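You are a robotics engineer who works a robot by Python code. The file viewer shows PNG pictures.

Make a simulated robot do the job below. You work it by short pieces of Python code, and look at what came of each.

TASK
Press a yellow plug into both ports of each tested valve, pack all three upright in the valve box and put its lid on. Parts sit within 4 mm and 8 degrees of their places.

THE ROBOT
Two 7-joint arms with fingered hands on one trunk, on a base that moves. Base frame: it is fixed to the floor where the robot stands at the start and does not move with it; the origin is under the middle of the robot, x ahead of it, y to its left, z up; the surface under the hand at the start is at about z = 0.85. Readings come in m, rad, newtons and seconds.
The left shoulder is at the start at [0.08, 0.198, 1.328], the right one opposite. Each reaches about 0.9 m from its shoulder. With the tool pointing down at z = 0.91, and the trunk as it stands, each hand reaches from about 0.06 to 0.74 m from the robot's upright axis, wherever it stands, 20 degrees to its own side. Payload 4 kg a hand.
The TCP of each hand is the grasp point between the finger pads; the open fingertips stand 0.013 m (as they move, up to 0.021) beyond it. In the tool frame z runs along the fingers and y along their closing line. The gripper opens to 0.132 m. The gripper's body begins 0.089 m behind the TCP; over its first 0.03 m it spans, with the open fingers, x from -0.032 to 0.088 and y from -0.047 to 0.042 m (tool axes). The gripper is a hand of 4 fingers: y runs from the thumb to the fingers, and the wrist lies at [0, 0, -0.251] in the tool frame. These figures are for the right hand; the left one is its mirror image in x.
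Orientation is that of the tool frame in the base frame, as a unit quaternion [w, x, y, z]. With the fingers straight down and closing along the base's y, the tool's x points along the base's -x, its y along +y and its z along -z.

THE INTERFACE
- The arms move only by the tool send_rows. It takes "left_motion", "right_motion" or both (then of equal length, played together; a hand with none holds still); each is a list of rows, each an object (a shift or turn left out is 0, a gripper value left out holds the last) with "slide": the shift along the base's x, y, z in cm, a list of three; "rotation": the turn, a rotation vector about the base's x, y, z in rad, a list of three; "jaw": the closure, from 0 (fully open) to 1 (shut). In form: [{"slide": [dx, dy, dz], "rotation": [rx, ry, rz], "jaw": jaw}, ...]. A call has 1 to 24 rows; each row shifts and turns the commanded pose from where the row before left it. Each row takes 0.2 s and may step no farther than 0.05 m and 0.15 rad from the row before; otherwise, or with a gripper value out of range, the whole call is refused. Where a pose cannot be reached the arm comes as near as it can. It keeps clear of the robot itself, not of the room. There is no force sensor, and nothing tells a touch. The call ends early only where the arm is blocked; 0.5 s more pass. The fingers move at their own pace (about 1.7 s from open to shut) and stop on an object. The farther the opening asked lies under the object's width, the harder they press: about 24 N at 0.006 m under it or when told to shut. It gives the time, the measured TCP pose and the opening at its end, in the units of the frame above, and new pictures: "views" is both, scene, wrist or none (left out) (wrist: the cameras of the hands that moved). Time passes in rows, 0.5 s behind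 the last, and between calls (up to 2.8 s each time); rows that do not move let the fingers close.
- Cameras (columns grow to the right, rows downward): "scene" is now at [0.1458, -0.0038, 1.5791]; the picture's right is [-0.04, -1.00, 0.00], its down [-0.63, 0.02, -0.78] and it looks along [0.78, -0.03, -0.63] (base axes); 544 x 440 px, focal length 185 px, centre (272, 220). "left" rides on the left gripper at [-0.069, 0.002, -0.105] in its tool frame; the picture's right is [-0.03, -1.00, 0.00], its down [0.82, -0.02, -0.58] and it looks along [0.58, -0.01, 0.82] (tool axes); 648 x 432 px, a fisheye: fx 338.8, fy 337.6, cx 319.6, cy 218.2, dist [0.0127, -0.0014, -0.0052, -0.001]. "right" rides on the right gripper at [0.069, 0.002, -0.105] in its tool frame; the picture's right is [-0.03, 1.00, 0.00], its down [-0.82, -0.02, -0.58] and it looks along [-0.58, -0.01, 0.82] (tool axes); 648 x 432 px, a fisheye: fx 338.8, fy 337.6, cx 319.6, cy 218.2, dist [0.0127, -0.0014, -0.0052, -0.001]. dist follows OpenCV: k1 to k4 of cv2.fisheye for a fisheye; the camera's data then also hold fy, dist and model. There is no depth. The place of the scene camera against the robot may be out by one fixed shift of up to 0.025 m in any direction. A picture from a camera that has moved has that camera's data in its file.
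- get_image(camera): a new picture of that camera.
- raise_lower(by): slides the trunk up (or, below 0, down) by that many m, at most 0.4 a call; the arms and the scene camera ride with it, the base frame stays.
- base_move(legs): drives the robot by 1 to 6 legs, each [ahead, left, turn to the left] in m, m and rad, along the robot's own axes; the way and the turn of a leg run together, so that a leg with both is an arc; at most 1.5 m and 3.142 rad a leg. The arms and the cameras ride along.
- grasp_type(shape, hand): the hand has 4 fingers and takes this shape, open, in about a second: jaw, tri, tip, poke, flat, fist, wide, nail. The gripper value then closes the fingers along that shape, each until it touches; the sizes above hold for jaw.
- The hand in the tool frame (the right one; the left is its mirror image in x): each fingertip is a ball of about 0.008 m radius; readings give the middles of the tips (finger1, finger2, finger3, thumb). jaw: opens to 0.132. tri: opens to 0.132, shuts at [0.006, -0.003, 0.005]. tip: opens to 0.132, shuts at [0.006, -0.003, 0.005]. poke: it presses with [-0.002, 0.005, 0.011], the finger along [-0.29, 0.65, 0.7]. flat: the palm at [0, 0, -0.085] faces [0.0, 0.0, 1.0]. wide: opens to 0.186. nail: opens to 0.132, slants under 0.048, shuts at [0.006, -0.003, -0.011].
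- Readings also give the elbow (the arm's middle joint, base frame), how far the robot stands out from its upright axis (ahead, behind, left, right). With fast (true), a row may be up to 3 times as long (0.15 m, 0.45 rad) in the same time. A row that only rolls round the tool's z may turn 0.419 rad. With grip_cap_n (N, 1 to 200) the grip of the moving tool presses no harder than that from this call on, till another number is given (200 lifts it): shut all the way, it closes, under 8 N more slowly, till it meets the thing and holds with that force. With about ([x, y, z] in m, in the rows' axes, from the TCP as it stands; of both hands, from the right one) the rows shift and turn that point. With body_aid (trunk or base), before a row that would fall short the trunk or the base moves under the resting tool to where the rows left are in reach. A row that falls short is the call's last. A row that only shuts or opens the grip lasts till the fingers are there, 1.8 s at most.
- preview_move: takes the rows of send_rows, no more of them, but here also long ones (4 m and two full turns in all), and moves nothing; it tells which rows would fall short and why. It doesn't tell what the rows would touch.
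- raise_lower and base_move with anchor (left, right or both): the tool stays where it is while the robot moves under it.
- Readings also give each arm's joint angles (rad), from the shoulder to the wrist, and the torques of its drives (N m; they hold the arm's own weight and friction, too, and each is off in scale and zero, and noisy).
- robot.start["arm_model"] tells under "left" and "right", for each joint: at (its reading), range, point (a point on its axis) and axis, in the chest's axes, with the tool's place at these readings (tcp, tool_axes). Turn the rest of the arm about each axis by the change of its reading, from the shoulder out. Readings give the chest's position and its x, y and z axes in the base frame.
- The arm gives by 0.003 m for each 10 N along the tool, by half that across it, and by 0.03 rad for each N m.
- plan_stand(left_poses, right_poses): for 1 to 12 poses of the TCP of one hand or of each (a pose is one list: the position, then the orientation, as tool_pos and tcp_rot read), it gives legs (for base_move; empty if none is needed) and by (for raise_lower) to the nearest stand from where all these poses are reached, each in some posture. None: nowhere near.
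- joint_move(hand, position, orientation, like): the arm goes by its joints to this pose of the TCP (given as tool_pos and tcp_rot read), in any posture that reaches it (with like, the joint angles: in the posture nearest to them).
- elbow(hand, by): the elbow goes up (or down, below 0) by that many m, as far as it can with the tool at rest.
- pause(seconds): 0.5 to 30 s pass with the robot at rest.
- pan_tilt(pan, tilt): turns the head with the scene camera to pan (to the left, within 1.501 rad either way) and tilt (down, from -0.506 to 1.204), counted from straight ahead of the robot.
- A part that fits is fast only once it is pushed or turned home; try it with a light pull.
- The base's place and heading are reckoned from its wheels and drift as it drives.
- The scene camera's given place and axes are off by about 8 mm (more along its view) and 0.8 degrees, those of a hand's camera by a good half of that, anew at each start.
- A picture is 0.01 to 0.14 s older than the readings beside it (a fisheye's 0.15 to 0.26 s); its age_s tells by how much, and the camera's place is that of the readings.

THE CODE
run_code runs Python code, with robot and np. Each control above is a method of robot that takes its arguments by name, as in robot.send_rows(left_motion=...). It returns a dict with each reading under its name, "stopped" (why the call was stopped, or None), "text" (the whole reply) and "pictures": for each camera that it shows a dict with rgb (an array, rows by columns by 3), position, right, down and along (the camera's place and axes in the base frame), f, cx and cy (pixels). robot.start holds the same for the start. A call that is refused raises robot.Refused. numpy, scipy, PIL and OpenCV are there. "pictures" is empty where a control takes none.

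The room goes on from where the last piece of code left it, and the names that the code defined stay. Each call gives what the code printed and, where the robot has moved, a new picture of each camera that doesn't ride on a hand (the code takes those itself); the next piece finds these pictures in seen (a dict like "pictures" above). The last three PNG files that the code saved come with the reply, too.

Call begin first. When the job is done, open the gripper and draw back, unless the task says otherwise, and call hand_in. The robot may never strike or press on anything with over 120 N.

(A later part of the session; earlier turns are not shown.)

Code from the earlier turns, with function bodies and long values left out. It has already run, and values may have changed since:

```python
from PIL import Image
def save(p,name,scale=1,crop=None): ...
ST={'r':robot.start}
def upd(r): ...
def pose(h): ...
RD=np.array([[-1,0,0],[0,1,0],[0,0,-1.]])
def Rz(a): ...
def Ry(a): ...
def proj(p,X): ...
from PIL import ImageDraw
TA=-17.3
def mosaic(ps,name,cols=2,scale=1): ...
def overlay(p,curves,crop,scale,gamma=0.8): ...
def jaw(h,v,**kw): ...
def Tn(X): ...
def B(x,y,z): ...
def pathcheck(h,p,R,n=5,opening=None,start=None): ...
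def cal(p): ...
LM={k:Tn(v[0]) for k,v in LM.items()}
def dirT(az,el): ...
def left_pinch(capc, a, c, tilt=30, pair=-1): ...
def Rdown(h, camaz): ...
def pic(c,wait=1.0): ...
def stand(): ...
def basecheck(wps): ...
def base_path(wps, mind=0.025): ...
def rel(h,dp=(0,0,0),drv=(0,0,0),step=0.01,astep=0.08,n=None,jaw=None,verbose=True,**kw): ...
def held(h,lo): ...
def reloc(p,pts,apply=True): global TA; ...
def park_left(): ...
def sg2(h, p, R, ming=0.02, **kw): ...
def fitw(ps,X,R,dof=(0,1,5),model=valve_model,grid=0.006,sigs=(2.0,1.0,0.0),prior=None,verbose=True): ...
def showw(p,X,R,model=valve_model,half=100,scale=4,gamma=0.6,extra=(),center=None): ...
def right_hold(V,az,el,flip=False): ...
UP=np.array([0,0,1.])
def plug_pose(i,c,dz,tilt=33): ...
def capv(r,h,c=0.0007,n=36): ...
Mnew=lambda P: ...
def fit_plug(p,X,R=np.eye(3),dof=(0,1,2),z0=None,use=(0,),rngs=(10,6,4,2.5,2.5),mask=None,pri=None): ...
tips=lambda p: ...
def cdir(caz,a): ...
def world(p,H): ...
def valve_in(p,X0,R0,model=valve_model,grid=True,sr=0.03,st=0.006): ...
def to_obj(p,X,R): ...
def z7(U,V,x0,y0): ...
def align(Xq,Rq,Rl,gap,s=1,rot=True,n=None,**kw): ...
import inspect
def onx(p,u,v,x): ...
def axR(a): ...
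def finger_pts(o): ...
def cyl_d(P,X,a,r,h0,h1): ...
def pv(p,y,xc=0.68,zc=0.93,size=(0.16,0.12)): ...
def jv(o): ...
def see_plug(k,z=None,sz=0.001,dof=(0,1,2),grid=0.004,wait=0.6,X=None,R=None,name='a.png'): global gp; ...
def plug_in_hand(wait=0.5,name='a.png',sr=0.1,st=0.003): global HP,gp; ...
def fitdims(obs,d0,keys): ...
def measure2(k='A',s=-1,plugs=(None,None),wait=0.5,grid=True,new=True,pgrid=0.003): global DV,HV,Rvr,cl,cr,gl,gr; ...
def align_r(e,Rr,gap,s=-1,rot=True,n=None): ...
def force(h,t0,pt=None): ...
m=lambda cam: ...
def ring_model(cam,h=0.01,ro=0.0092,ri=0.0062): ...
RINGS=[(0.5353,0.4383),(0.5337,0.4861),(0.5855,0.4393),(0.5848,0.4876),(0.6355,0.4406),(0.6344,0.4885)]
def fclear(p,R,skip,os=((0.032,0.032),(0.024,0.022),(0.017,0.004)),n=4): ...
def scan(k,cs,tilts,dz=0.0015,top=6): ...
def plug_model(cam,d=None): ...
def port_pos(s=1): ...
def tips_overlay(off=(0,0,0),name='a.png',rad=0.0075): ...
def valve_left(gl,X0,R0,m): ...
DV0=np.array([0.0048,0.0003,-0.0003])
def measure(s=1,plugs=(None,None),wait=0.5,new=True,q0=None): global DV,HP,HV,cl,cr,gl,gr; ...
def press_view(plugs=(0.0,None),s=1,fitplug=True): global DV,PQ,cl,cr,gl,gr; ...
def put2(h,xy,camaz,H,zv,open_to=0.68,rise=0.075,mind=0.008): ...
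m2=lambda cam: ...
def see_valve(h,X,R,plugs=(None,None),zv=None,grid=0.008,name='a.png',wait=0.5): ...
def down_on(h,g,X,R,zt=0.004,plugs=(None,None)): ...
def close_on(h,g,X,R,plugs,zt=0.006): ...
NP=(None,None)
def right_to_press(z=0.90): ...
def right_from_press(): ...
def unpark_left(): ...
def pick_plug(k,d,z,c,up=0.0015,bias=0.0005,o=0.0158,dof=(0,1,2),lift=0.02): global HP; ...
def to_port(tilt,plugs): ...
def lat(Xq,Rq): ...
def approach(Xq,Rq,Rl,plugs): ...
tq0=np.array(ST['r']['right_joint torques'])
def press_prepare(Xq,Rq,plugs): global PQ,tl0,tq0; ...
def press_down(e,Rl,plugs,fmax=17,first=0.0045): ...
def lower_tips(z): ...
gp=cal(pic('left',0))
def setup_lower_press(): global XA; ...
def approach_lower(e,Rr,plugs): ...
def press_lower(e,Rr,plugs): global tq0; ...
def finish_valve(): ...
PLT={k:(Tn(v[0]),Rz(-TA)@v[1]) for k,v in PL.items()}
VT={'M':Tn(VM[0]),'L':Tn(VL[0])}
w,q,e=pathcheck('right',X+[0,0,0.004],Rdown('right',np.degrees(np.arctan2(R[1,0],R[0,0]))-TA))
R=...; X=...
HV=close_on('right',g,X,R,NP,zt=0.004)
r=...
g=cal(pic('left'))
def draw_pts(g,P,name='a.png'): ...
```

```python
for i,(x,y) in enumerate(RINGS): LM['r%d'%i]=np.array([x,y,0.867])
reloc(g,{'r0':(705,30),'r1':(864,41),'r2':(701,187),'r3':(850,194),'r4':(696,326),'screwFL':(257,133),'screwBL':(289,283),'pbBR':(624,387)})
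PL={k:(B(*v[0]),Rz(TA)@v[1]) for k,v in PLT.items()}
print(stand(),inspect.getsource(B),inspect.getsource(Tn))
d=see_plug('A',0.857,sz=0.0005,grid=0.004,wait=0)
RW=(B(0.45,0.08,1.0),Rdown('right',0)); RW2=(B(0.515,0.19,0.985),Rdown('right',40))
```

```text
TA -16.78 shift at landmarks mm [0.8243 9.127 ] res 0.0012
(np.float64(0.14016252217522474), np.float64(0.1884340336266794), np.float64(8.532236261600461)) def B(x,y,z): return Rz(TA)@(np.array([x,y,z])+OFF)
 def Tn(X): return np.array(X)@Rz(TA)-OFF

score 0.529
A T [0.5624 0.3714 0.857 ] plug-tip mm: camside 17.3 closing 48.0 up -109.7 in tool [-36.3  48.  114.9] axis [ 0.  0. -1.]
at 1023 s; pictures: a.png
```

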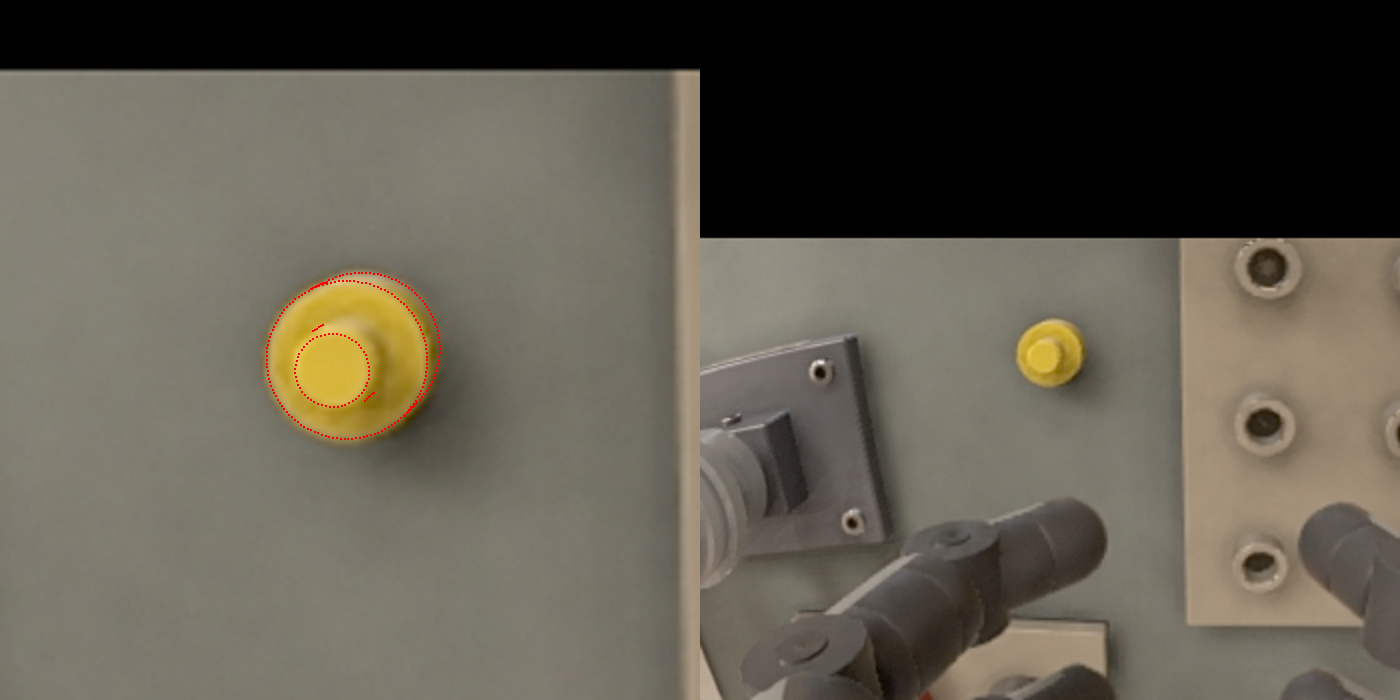

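```python
r=sg2('left',*left_pinch(B(0.59,0.44,1.0),UP,dirT(175,0),5),step=0.02,ming=0.012)
park_left()
r=sg2('right',B(0.475,0.22,1.0),Rdown('right',5),step=0.02,ming=0.015); held('right',0.02)
XA=PL['A'][0]
if r is not None: r=right_to_press(0.93)
if r is not None:
    r=unpark_left(); jaw('left',jv(0.06))
if r is not None: r=sg2('left',*left_pinch(B(0.63,0.45,0.97),UP,dirT(100,0),8),step=0.02,ming=0.012)
if r is not None: r=sg2('left',*left_pinch(np.r_[XA[:2],0.918]+dirT(45,0)*0.08,UP,dirT(45,0),25),step=0.02,ming=0.012)
DV=DV0.copy()
if r is not None: e,Rr=measure2(plugs=NP)
```

```text
left at [0.7147 0.2487 1.0046] err mm [ 1.938   1.53   -1.9498] ang 0.19 open 0.0346 t 1023.9
left {}
left at [0.7078 0.2582 1.1193] err mm [-1.177  -2.1491 -0.7   ] ang 0.21 open 0.0346 t 1025.5
left {}
left at [0.7904 0.2479 1.3002] err mm [1.943  1.0764 0.2   ] ang 0.4 open 0.0346 t 1027.2
left {'fence': (0.073, 'wrist')}
right at [0.5233 0.0752 0.9967] err mm [ 0.4101 -1.0388 -3.3   ] ang 0.27 open 0.0256 t 1029.7
right {'sheet1': (0.069, 'finger')}
right at [0.641  0.1772 0.9871] err mm [-0.8063  1.0417  2.1   ] ang 0.3 open 0.0256 t 1032.5
right {'head': (0.06, 'finger')}
right at [0.6543 0.1862 0.9664] err mm [-0.0498 -0.3161 -0.833 ] ang 0.16 open 0.0256 t 1034.6
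right {'head': (0.049, 'finger')}
right at [0.6539 0.1864 0.9667] err mm [ 0.5108 -0.0441  0.295 ] ang 0.18 open 0.0256 t 1036.3
right {'head': (0.038, 'finger')}
right at [0.6531 0.1863 0.951 ] err mm [ 0.1489 -0.2607  0.7994] ang 0.39 open 0.0256 t 1037.9
right {'head': (0.03, 'finger'), 'table': (0.052, 'palm')}
right at [0.643  0.196  0.9298] err mm [ 1.7201 -0.3476 -0.4006] ang 0.33 open 0.0256 t 1038.9
right {'head': (0.044, 'finger'), 'table': (0.034, 'palm')}
left at [0.7291 0.2571 1.1011] err mm [0.9749 2.5258 1.1   ] ang 0.39 open 0.0346 t 1041.3
left {'fence': (0.073, 'wrist')}
left at [0.7363 0.255  0.9867] err mm [-0.0108 -2.8207  0.1502] ang 0.57 open 0.0346 t 1042.7
left {'fence': (0.073, 'wrist')}
left jaw 0.5454545454545454 open 0.0599 [[-0.0176, 0.0368, 0.0051], [0.0186, 0.0376, 0.005], [0.0185, -0.0373, 0.0045], [-0.0179, -0.0383, 0.0058]]
left at [0.738  0.2359 0.9752] err mm [ 2.3238  1.2223 -2.2565] ang 0.49 open 0.0601 t 1045.8
left {'fence': (0.05, 'cam')}
left at [0.7076 0.227  0.9312] err mm [-0.6251 -0.0465  1.0613] ang 0.56 open 0.0601 t 1047.8
left {'fence': (0.035, 'wrist')}
score 0.31
score 0.347
DV [ 4.7  0.2 -1.3] HV [-0.3  0.7  2.7] | tip-port [-24.46  -2.1   -2.15] res [array([0.3, 0.1]), array([-0.4,  0.1])] valve axis r/l [0.011 0.004 1.   ] [0.009 0.006 1.   ] z 0.9303
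at 1048 s; pictures: scene, a.png
```

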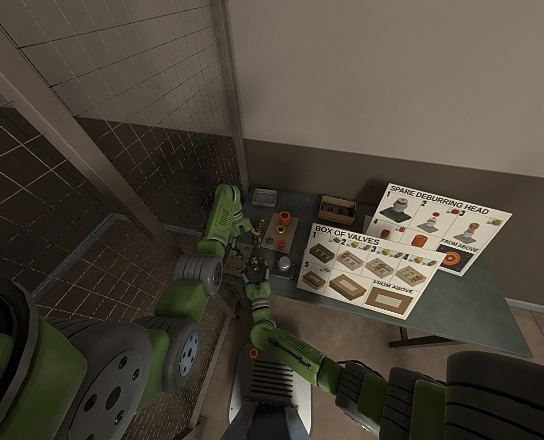

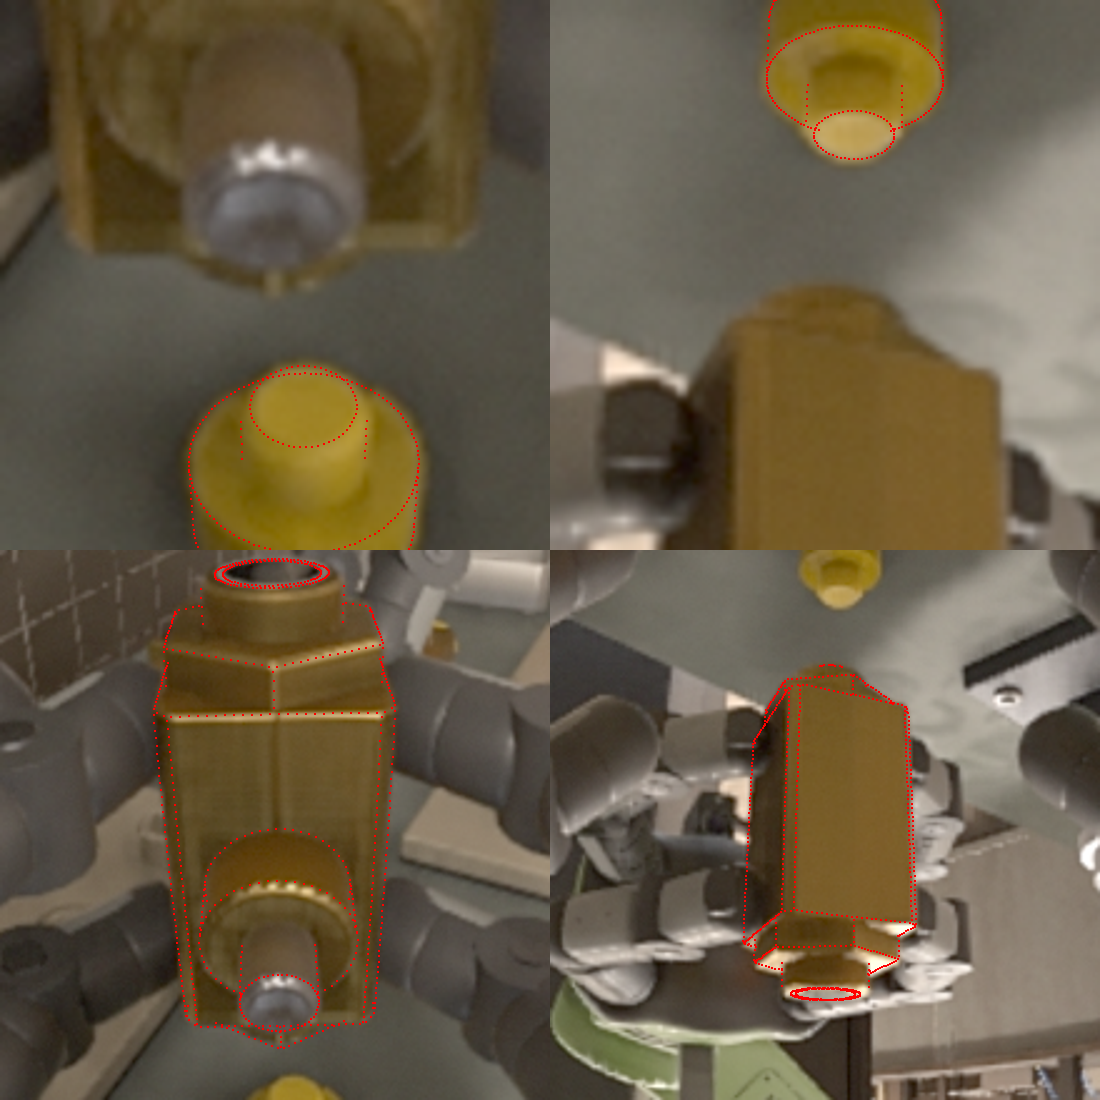

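```python
print(PL, HV, e, DV)
e,Rr=approach_lower(e,Rr,NP)
print(e)
```

```text
{'0': (array([0.767 , 0.2939, 0.8734]), array([[ 0.9409,  0.3008,  0.1556],
       [-0.3055,  0.9522,  0.0063],
       [-0.1463, -0.0535,  0.9878]])), '3': (array([0.6576, 0.1914, 0.8611]), array([[ 0.0021, -0.019 , -0.9998],
       [-0.1095,  0.9938, -0.0191],
       [ 0.994 ,  0.1096,  0.    ]])), 'A': (array([0.6518, 0.1952, 0.857 ]), array([[-0.9523,  0.3053,  0.    ],
       [ 0.3053,  0.9523,  0.    ],
       [ 0.    ,  0.    , -1.    ]]))} [array([-0.0003,  0.0007,  0.0027]), array([[ 0.9999, -0.0032,  0.0124],
       [-0.0032, -1.    , -0.0026],
       [ 0.0124,  0.0025, -0.9999]])] [-0.0245 -0.0021 -0.0021] [ 0.0047  0.0002 -0.0013]
score 0.32
score 0.372
DV [ 5.5  0.9 -1.7] HV [-0.3  0.7  2.7] | tip-port [-6.52  1.23  0.84] res [array([0.1, 0. ]), array([-0.1,  0. ])] valve axis r/l [0.005 0.003 1.   ] [0.007 0.005 1.   ] z 0.9129
score 0.317
score 0.39
DV [ 6.7 -0.4 -1.3] HV [-0.3  0.7  2.7] | tip-port [-2.18 -0.79  0.81] res [array([-0., -0.]), array([ 0.1, -0. ])] valve axis r/l [0.004 0.003 1.   ] [0.006 0.002 1.   ] z 0.9078
score 0.321
score 0.38
DV [6.1 0.8 0. ] HV [-0.3  0.7  2.7] | tip-port [-1.82 -0.38 -0.31] res [array([0.1, 0. ]), array([-0.2,  0.1])] valve axis r/l [0.003 0.004 1.   ] [0.004 0.004 1.   ] z 0.9074
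[-0.0018 -0.0004 -0.0003]
at 1052 s; pictures: scene, a.png
```

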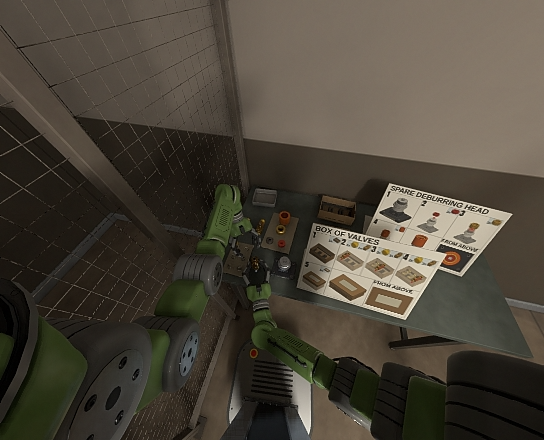

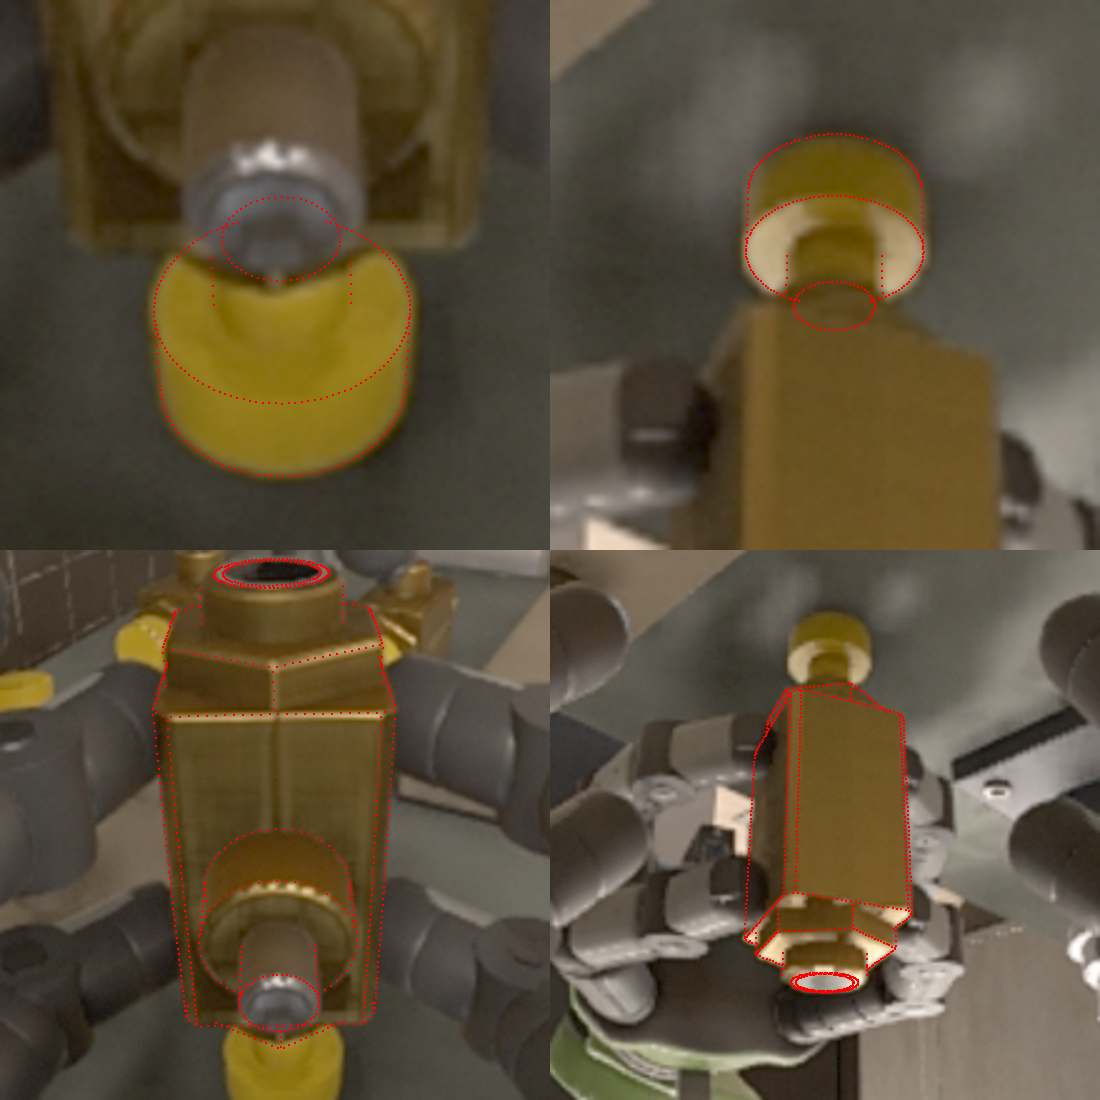

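```python
e,Rr=press_lower(e,Rr,NP)
print(e)
```

```text
score 0.319
score 0.393
DV [6.  0.2 0. ] HV [-0.2  0.7  2.7] | tip-port [ 1.73  0.14 -0.46] res [array([-0., -0.]), array([ 0., -0.])] valve axis r/l [0.005 0.003 1.   ] [0.006 0.004 1.   ] z 0.9026
[-0.5 -0.2 -0.3]
score 0.315
score 0.386
DV [ 6.4 -0.5 -0.1] HV [-0.3  0.6  2.7] | tip-port [ 4.62  0.39 -0.56] res [array([0.1, 0. ]), array([-0.2,  0.1])] valve axis r/l [0.004 0.006 1.   ] [0.005 0.006 1.   ] z 0.9007
[ 0.1  0.8 -0.5]
score 0.308
score 0.385
DV [ 6.   0.5 -0.9] HV [-0.1  0.6  2.7] | tip-port [ 5.57  0.45 -0.19] res [array([0.3, 0.1]), array([-0.5,  0.1])] valve axis r/l [0.005 0.002 1.   ] [0.004 0.002 1.   ] z 0.8981
[-0.   0.7  5.4]
score 0.318
score 0.381
DV [ 6.4 -0.2  1.1] HV [0.  0.6 2.8] | tip-port [ 8.4  -0.41  0.06] res [array([1. , 0.3]), array([-1.4,  0.4])] valve axis r/l [ 0.004 -0.001  1.   ] [ 0.003 -0.     1.   ] z 0.8968
[-0.2 -0.6  8.5]
score 0.306
score 0.383
DV [6.8 1.1 0.3] HV [0.9 0.6 2.2] | tip-port [ 8.53 -0.44 -0.14] res [array([1.1, 0.3]), array([-1.6,  0.5])] valve axis r/l [ 0.006 -0.003  1.   ] [ 0.006 -0.001  1.   ] z 0.8964
[-1.6 -2.8 16.2]
score 0.298
score 0.371
DV [6.3 0.  0.1] HV [0.3 0.7 3.1] | tip-port [ 8.49 -0.03  0.87] res [array([0.5, 0.1]), array([-0.7,  0.2])] valve axis r/l [-0.004 -0.012  1.   ] [-0.003 -0.007  1.   ] z 0.8961
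[-3.3 -5.3 23.1]
[ 0.0085 -0.      0.0009]
at 1061 s; pictures: scene, a.png
```

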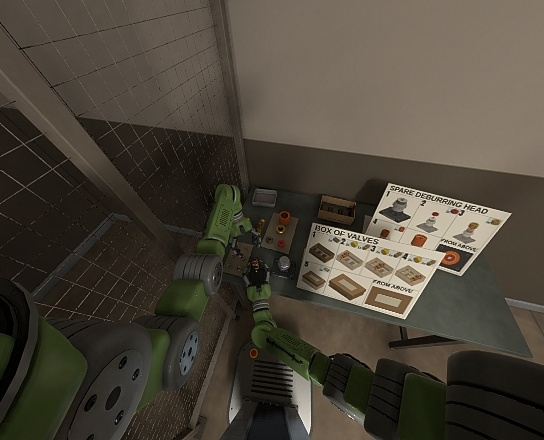

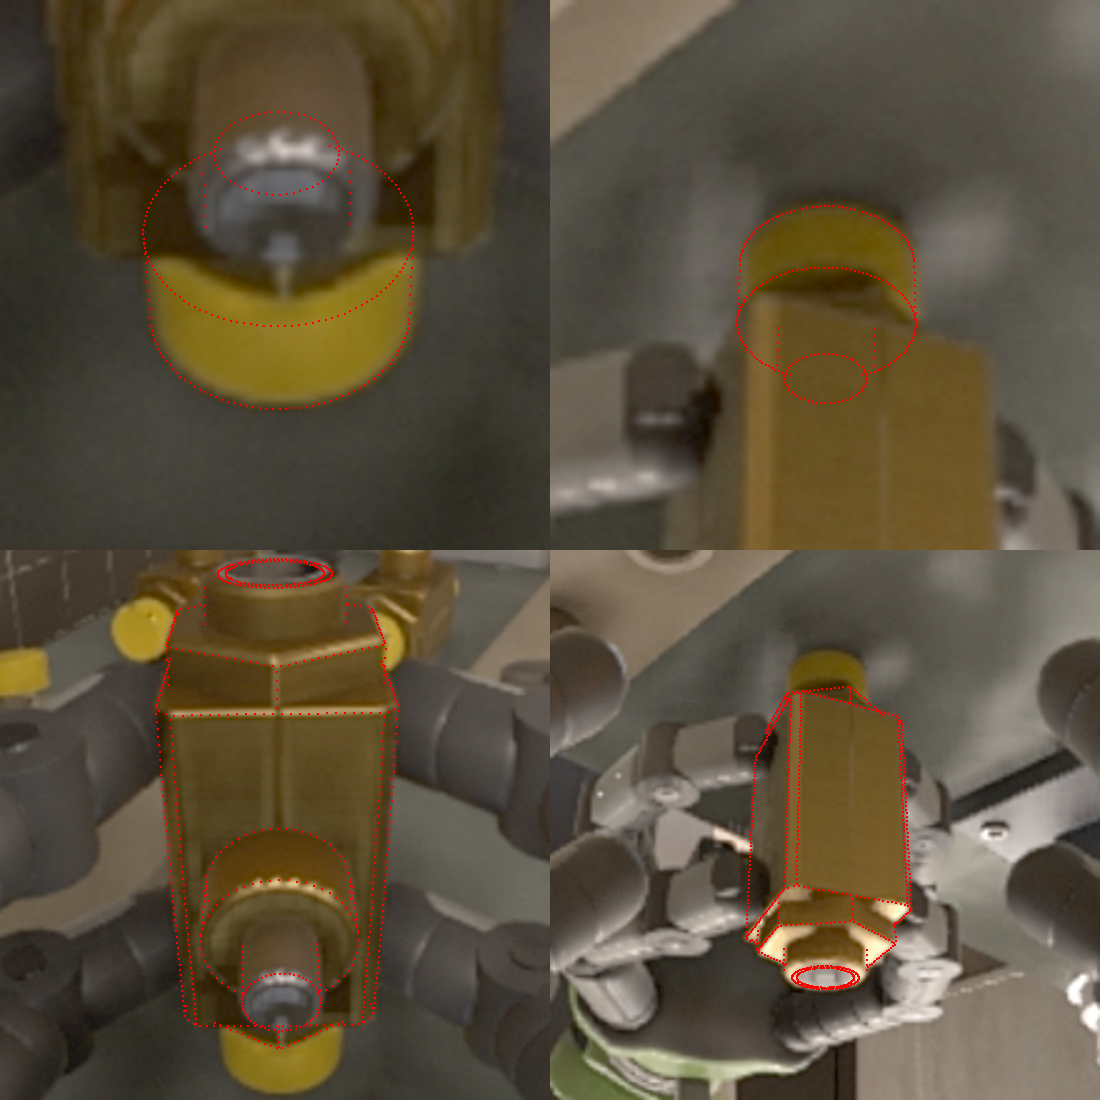

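```python
import inspect
del PL['A']
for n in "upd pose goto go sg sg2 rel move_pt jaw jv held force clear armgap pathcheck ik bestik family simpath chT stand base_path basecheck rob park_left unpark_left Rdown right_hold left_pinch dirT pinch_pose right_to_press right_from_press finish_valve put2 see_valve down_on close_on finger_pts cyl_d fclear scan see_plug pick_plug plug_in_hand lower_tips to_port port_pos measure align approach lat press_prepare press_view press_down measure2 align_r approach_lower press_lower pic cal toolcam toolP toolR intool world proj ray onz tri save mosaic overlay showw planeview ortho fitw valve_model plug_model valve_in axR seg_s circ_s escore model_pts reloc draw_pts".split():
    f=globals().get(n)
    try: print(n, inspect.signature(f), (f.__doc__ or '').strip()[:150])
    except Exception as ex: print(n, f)
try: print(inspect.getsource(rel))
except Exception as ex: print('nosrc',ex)
print(pose('right'))
```

```text
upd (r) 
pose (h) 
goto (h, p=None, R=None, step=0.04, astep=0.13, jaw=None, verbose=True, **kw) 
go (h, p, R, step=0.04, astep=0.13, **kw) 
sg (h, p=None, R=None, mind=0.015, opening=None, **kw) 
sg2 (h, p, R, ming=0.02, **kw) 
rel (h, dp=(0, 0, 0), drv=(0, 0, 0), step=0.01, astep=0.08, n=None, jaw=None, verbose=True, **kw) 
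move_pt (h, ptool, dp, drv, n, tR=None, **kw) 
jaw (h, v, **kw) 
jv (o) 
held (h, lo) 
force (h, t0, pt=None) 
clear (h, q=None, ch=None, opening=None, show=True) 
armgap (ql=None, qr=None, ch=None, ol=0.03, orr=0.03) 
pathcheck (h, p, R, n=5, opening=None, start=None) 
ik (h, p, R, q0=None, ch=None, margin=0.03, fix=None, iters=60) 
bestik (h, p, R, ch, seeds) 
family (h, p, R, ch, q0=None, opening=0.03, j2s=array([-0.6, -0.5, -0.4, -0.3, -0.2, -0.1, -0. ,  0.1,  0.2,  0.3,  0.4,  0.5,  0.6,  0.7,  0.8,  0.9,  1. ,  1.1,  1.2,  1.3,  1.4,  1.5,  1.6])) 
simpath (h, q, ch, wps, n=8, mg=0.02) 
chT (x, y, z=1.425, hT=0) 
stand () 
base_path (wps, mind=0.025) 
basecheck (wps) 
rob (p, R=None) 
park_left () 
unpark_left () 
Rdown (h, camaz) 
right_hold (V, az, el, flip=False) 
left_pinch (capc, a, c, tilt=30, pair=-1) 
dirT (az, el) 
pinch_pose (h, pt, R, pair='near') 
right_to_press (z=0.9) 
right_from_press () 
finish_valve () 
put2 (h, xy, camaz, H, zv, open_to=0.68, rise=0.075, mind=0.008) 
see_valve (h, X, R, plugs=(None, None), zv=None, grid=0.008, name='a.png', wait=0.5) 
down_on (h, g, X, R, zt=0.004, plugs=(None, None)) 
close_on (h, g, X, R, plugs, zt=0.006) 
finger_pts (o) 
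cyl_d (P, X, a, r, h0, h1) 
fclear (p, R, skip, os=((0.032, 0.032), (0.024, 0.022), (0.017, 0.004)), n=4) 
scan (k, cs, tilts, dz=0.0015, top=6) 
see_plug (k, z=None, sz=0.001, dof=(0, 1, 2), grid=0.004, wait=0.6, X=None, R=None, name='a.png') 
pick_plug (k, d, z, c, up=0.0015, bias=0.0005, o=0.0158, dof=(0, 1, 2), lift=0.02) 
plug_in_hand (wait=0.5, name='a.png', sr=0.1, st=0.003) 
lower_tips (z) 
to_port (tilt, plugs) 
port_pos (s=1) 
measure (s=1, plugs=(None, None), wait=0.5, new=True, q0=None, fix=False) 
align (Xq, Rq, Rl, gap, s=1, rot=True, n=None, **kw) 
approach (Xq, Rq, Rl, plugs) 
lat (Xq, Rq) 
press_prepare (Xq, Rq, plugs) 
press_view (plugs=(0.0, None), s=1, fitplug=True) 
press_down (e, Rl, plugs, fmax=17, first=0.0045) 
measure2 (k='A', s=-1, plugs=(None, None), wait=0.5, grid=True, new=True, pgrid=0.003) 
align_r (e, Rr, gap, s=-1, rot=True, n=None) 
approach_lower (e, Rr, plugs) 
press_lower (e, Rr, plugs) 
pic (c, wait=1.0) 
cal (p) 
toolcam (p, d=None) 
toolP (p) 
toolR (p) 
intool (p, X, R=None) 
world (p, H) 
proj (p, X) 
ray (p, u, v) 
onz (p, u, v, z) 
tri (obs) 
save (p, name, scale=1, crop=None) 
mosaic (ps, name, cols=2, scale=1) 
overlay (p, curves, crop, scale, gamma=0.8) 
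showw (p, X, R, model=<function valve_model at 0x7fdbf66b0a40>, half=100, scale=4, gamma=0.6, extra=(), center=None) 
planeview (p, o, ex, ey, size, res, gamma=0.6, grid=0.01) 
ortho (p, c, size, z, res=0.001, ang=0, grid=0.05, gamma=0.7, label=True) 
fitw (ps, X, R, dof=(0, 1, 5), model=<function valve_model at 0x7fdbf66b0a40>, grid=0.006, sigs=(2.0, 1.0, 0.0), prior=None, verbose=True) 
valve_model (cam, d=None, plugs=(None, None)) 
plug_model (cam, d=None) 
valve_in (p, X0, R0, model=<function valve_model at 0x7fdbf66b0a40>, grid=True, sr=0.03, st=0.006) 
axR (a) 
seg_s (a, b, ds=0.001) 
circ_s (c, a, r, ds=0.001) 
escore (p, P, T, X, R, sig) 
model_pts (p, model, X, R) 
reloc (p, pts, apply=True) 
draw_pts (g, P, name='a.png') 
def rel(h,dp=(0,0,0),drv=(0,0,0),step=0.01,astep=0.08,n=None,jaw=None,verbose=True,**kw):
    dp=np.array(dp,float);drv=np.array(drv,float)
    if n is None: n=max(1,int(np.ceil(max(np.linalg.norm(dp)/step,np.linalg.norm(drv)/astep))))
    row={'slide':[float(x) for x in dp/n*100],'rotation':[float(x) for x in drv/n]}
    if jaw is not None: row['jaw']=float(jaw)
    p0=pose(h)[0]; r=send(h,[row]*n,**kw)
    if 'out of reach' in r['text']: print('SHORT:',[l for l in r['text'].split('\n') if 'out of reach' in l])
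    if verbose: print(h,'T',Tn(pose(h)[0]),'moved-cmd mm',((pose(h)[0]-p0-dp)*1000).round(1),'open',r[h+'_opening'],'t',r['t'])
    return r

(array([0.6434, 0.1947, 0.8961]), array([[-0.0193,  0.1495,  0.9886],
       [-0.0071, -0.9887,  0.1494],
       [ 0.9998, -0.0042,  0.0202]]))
at 1061 s; pictures: none, as the robot has not moved
```

```python
PL.pop('3',None)
rel('right',[0,0,0.004],n=2); print(force('right',tq0))
rel('right',[0,0,0.0035],n=2); print(force('right',tq0), pose('right')[0])
scan('0',range(150,231,15),(5,10,15,20),top=8)
r=sg2('left',*left_pinch(B(0.62,0.45,0.96),UP,dirT(60,0),10),step=0.015,ming=0.012)
print(ST['r']['left_joint angles'])
```

```text
right T [0.5562 0.368  0.8964] moved-cmd mm [ 0.  -0.2 -3.7] open 0.0247 t 1061.3
[-1.3 -1.5 13.8]
right T [0.5555 0.3664 0.8967] moved-cmd mm [-1.2 -1.3 -3.2] open 0.0247 t 1062.0
[-0.8  1.4  3.5] [0.6422 0.1932 0.8967]
0 7.8 225 5 {'ring': 7.8, 'fence': 23.9} 0.026 [0.07 0.33 0.09 1.27 2.44 1.99 1.48]
0 7.8 225 10 {'ring': 7.8, 'fence': 27.0} 0.029 [0.04 0.27 0.1  1.36 2.42 1.92 1.54]
0 7.8 225 15 {'ring': 7.8, 'fence': 30.2} 0.032 [0.01 0.21 0.1  1.43 2.41 1.84 1.6 ]
0 7.8 225 20 {'ring': 7.8, 'fence': 33.5} 0.036 [-0.02  0.16  0.09  1.49  2.39  1.76  1.68]
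0 6.2 210 5 {'ring': 6.2, 'fence': 23.0} 0.025 [0.07 0.33 0.09 1.28 2.47 1.97 1.22]
0 6.2 210 10 {'ring': 6.2, 'fence': 25.1} 0.028 [0.06 0.26 0.09 1.37 2.48 1.9  1.28]
0 6.2 210 15 {'ring': 6.2, 'fence': 27.4} 0.03 [0.04 0.19 0.1  1.46 2.49 1.81 1.34]
0 6.2 210 20 {'ring': 6.2, 'fence': 29.7} 0.033 [0.02 0.13 0.09 1.53 2.5  1.7  1.4 ]
left at [0.7145 0.2434 0.9681] err mm [-1.3394  0.3697  0.0503] ang 0.27 open 0.0601 t 1063.7
left {'fence': (0.054, 'cam')}
[0.028, -0.056, 0.939, 0.927, 2.314, 2.482, -1.63]
at 1064 s; pictures: scene
```

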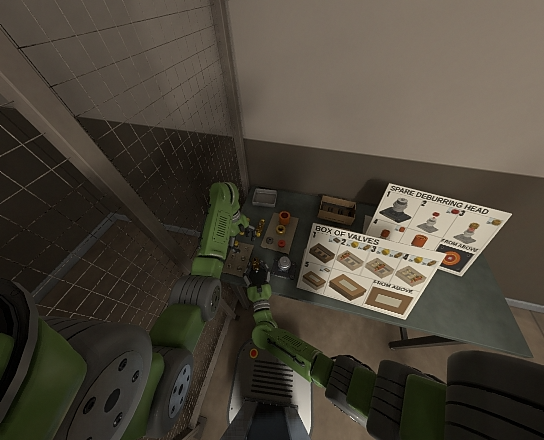

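```python
r=sg2('left',*left_pinch(B(0.62,0.46,0.97),UP,dirT(140,0),10),step=0.015,ming=0.012)
if r is not None:
    jaw('left',jv(0.032),grip_cap_n=6)
    r=sg2('left',*left_pinch(PL['0'][0]+[0,0,0.05],UP,dirT(200,0),10),step=0.015,ming=0.012)
if r is not None:
    print(ST['r']['left_joint angles'])
    d=see_plug('0',0.873,dof=range(5),grid=0.006)
```

```text
left at [0.7389 0.2483 0.9767] err mm [-1.3478 -1.7446 -1.3497] ang 0.67 open 0.0601 t 1066.3
left {'fence': (0.054, 'wrist')}
left jaw 0.7575757575757576 open 0.0326 [[-0.0173, 0.0219, 0.0059], [0.0185, 0.0227, 0.0042], [0.0183, -0.0238, 0.0053], [-0.0177, -0.0229, 0.0062]]
left at [0.785  0.2971 0.931 ] err mm [ 1.2044  2.2971 -0.4314] ang 0.24 open 0.0302 t 1069.8
left {'fence': (0.027, 'finger')}
[0.072, 0.126, 0.403, 1.316, 2.423, 2.059, 1.007]
score 0.486
0 T [0.6469 0.4969 0.8729] plug-tip mm: camside -0.4 closing 4.3 up -49.7 in tool [-26.1   4.3  54.1] axis [0.146 0.081 0.986]
at 1070 s; pictures: scene, a.png
```

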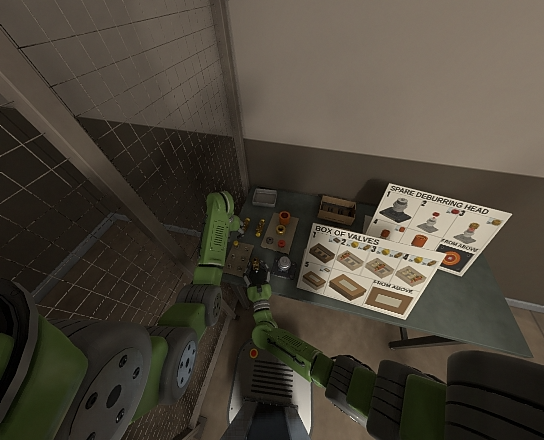

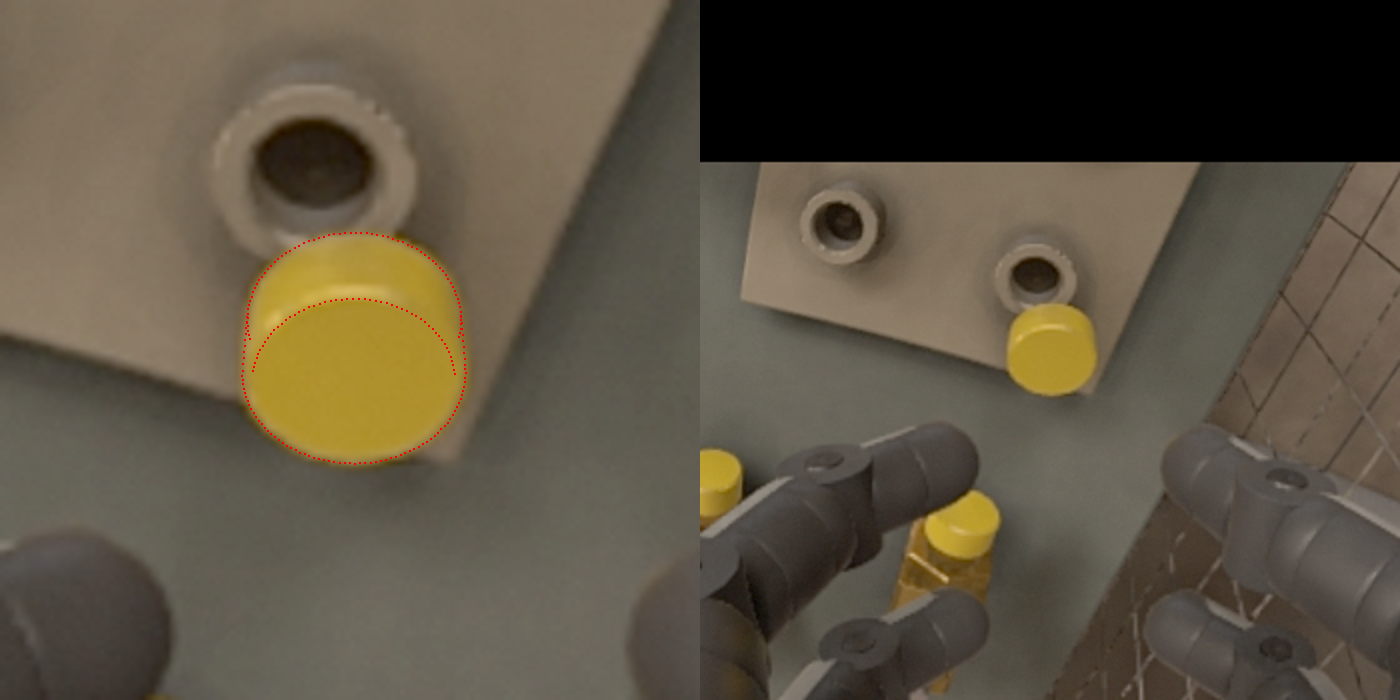

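```python
r=sg2('left',*left_pinch(PL['0'][0]+[0,0,0.022],UP,dirT(208,0),10),step=0.008,ming=0.012)
d=see_plug('0',0.873,dof=range(5),grid=0.003)
```

```text
left at [0.7834 0.2933 0.9038] err mm [-0.5098 -1.664   0.8317] ang 0.1 open 0.0302 t 1072.4
left {'fence': (0.031, 'finger')}
score 0.508
0 T [0.6471 0.4966 0.8731] plug-tip mm: camside -0.9 closing -0.3 up -21.9 in tool [-20.9  -0.3  26.7] axis [0.142 0.085 0.986]
at 1073 s; pictures: scene, a.png
```

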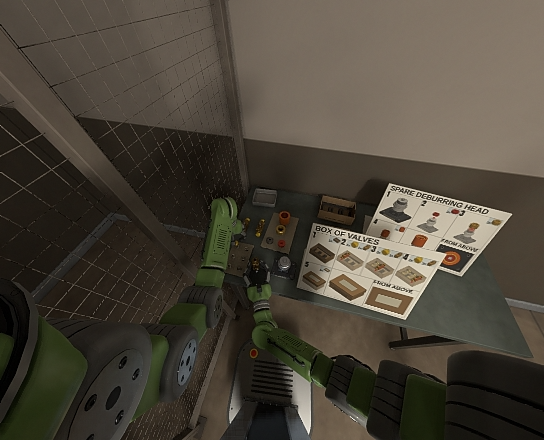

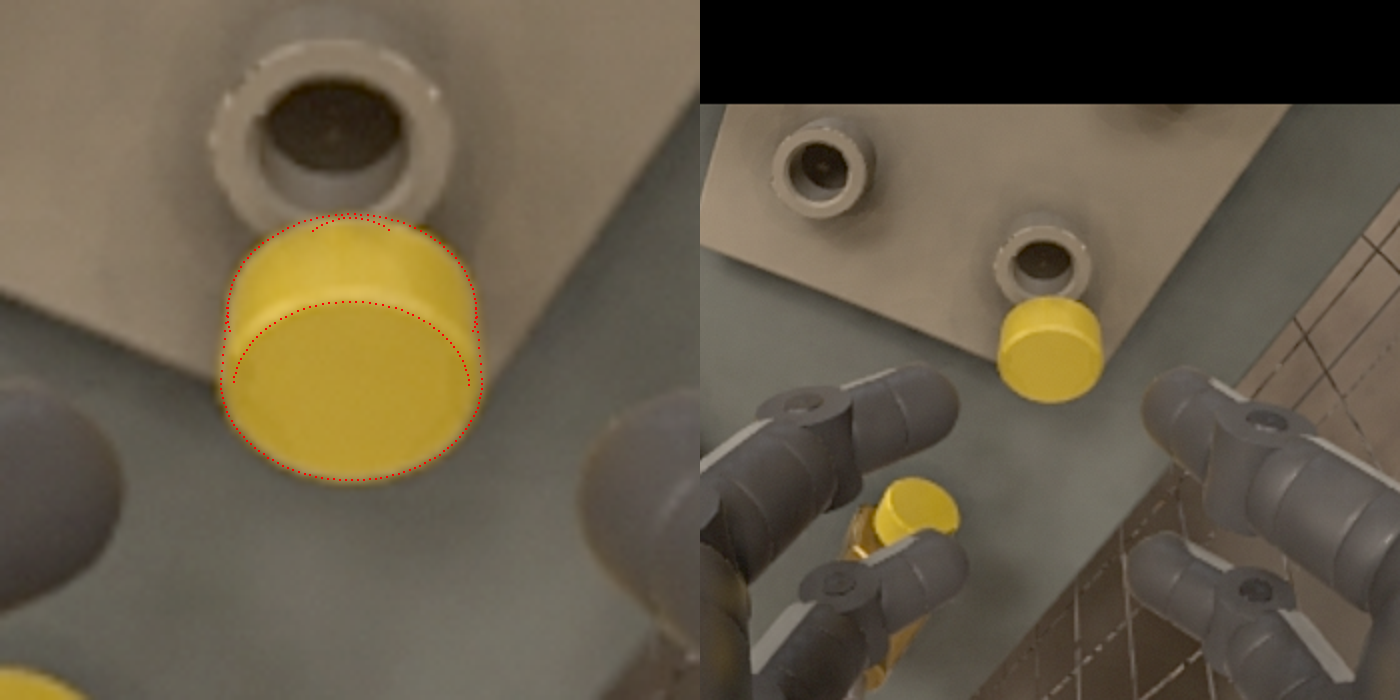

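```python
print(VT)
Xn,Rn=fitw([gp],B(0.712,0.493,0.866),axR(-dirT(0,0)),dof=(0,1,2),model=plug_model,grid=0.008,prior=lambda X,R:0.004*((X[2]-0.866)/0.001)**2)
print(Tn(Xn)); save(showw(gp,Xn,Rn,plug_model,70,5),'a.png') if False else mosaic([showw(gp,Xn,Rn,plug_model,70,5)],'a.png')
PL['L']=(Xn,Rn)
print(fclear(*left_pinch(PL['0'][0]+[0,0,0.0015],UP,dirT(208,0),10),'0'))
del PL['L']
```

```text
{'M': array([0.7661, 0.4138, 0.8655]), 'L': array([0.7542, 0.4928, 0.8657])}
score 0.372
[0.7107 0.4918 0.866 ]
{'ring': 7.1, 'pL': 9.0, 'board': 9.1, 'table': 15.1}
at 1073 s; pictures: a.png
```

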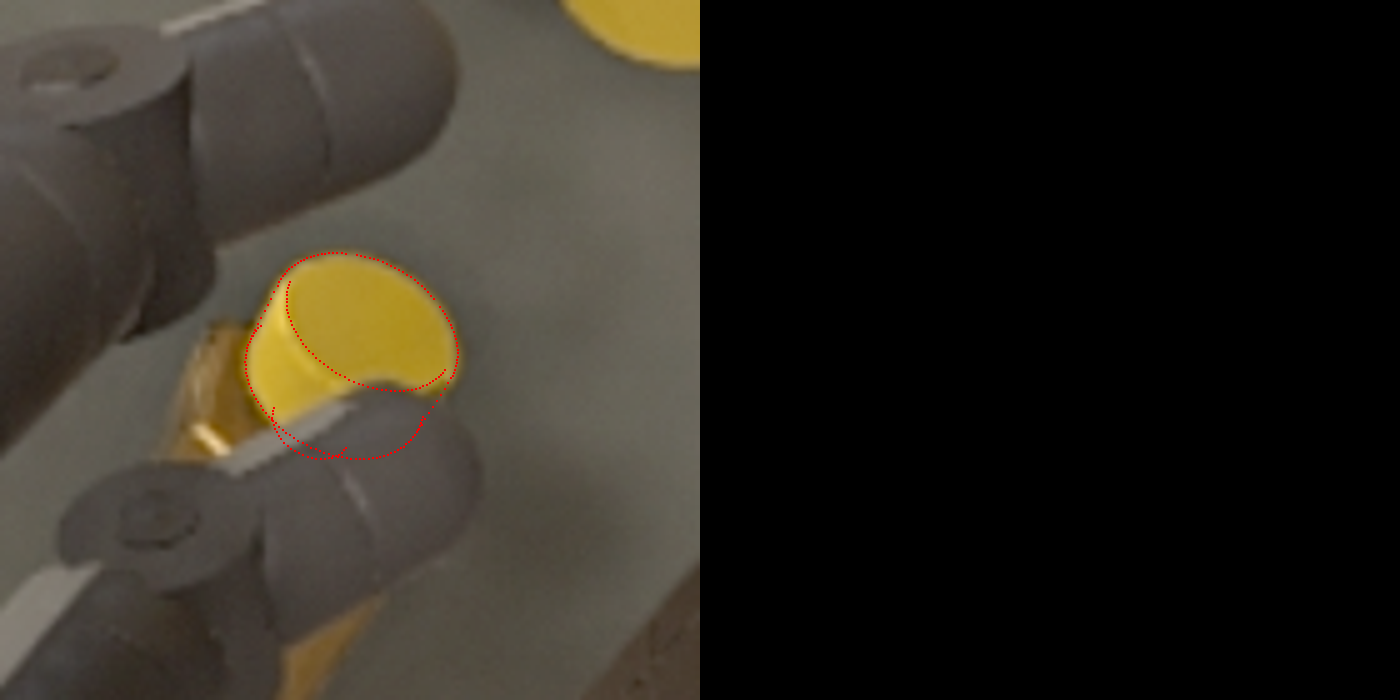

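```python
X,R=pick_plug('0',d,0.873,208,dof=(0,1,2))
```

```text
left T [0.6631 0.5055 0.8851] moved-cmd mm [1.6 1.7 1.7] open 0.0302 t 1074.7
score 0.508
0 T [0.6484 0.4968 0.8731] plug-tip mm: camside -0.3 closing 0.0 up -2.7 in tool [-18.2   0.    7.7] axis [0.142 0.085 0.986]
left jaw 0.8803030303030303 open 0.0155 [[-0.0179, 0.0158, 0.0052], [0.0185, 0.0082, 0.0015], [0.0179, -0.008, 0.0024], [-0.0172, -0.0161, 0.0051]]
left T [0.6609 0.5038 0.8913] moved-cmd mm [-2.7 -1.2  0.1] open 0.0151 t 1078.7
left T [0.662  0.5053 0.9108] moved-cmd mm [ 1.5  1.1 -0.5] open 0.0172 t 1079.8
score 0.487
in hand [-17.8   0.2   8. ] [ 0.314 -0.014 -0.949] world axis [0.119 0.081 0.99 ] T [0.6485 0.4975 0.899 ] tips [[-0.0184, 0.017, 0.0045], [-0.0172, -0.0161, 0.0051]] open 0.0151
at 1080 s; pictures: scene, b.png, a.png
```

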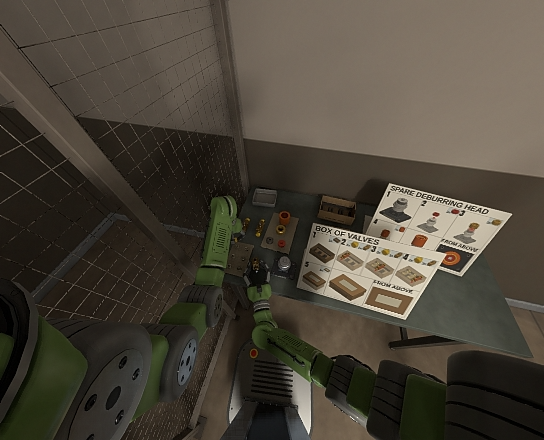

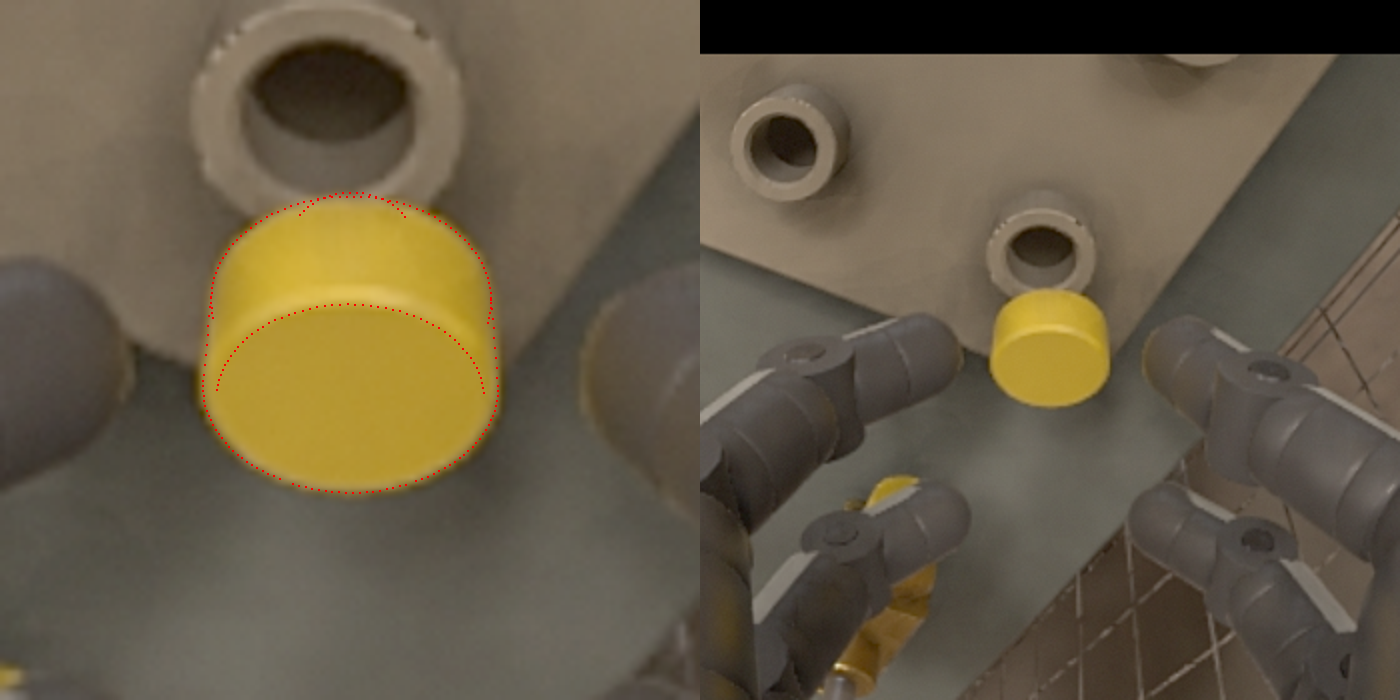

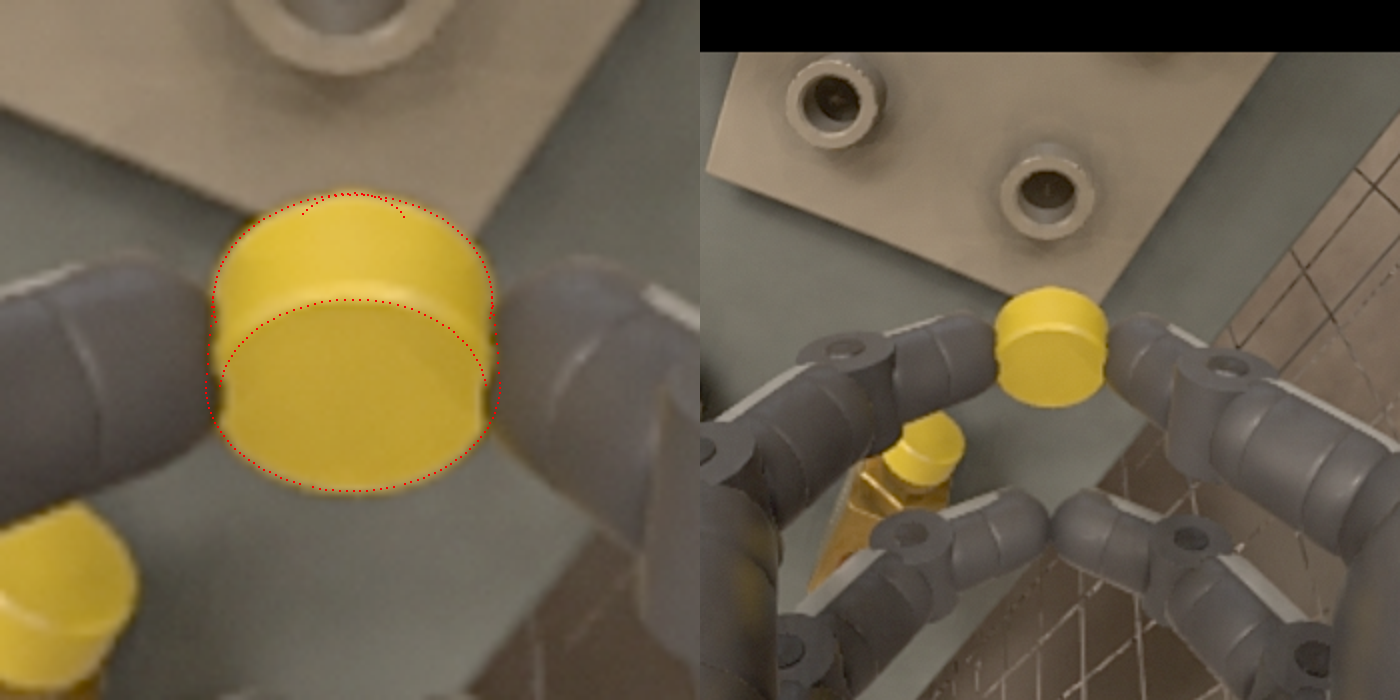

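```python
plugs=(0.0,None); DV=DV0.copy()
Xq,Rq,Rl=to_port(18,plugs)
```

```text
left at [0.7332 0.2394 0.9717] err mm [ 0.6411 -0.4812 -0.6176] ang 0.23 open 0.0161 t 1083.0
left {'fence': (0.056, 'wrist')}
left at [0.6635 0.1861 0.971 ] err mm [-0.0172  1.7713 -0.1453] ang 0.3 open 0.0146 t 1085.3
left {'head': (0.064, 'finger')}
(0.028, 'finger', 'finger') [-0.182, -0.318, 0.552, 1.784, 2.487, 2.115, 0.641]
left valve scores [np.float64(0.294), np.float64(0.294), np.float64(0.294)]
score 0.422
DV [ 5.5  0.7 -1.2] valve in hand [0.3 0.7 3.1] plug in hand [-18.4   0.4   7.5] [ 0.334 -0.026 -0.942] | tip-port [10.47 -0.78 -0.27] axis [ 0.999  0.014 -0.037] open 0.0162
at 1086 s; pictures: scene, a.png
```

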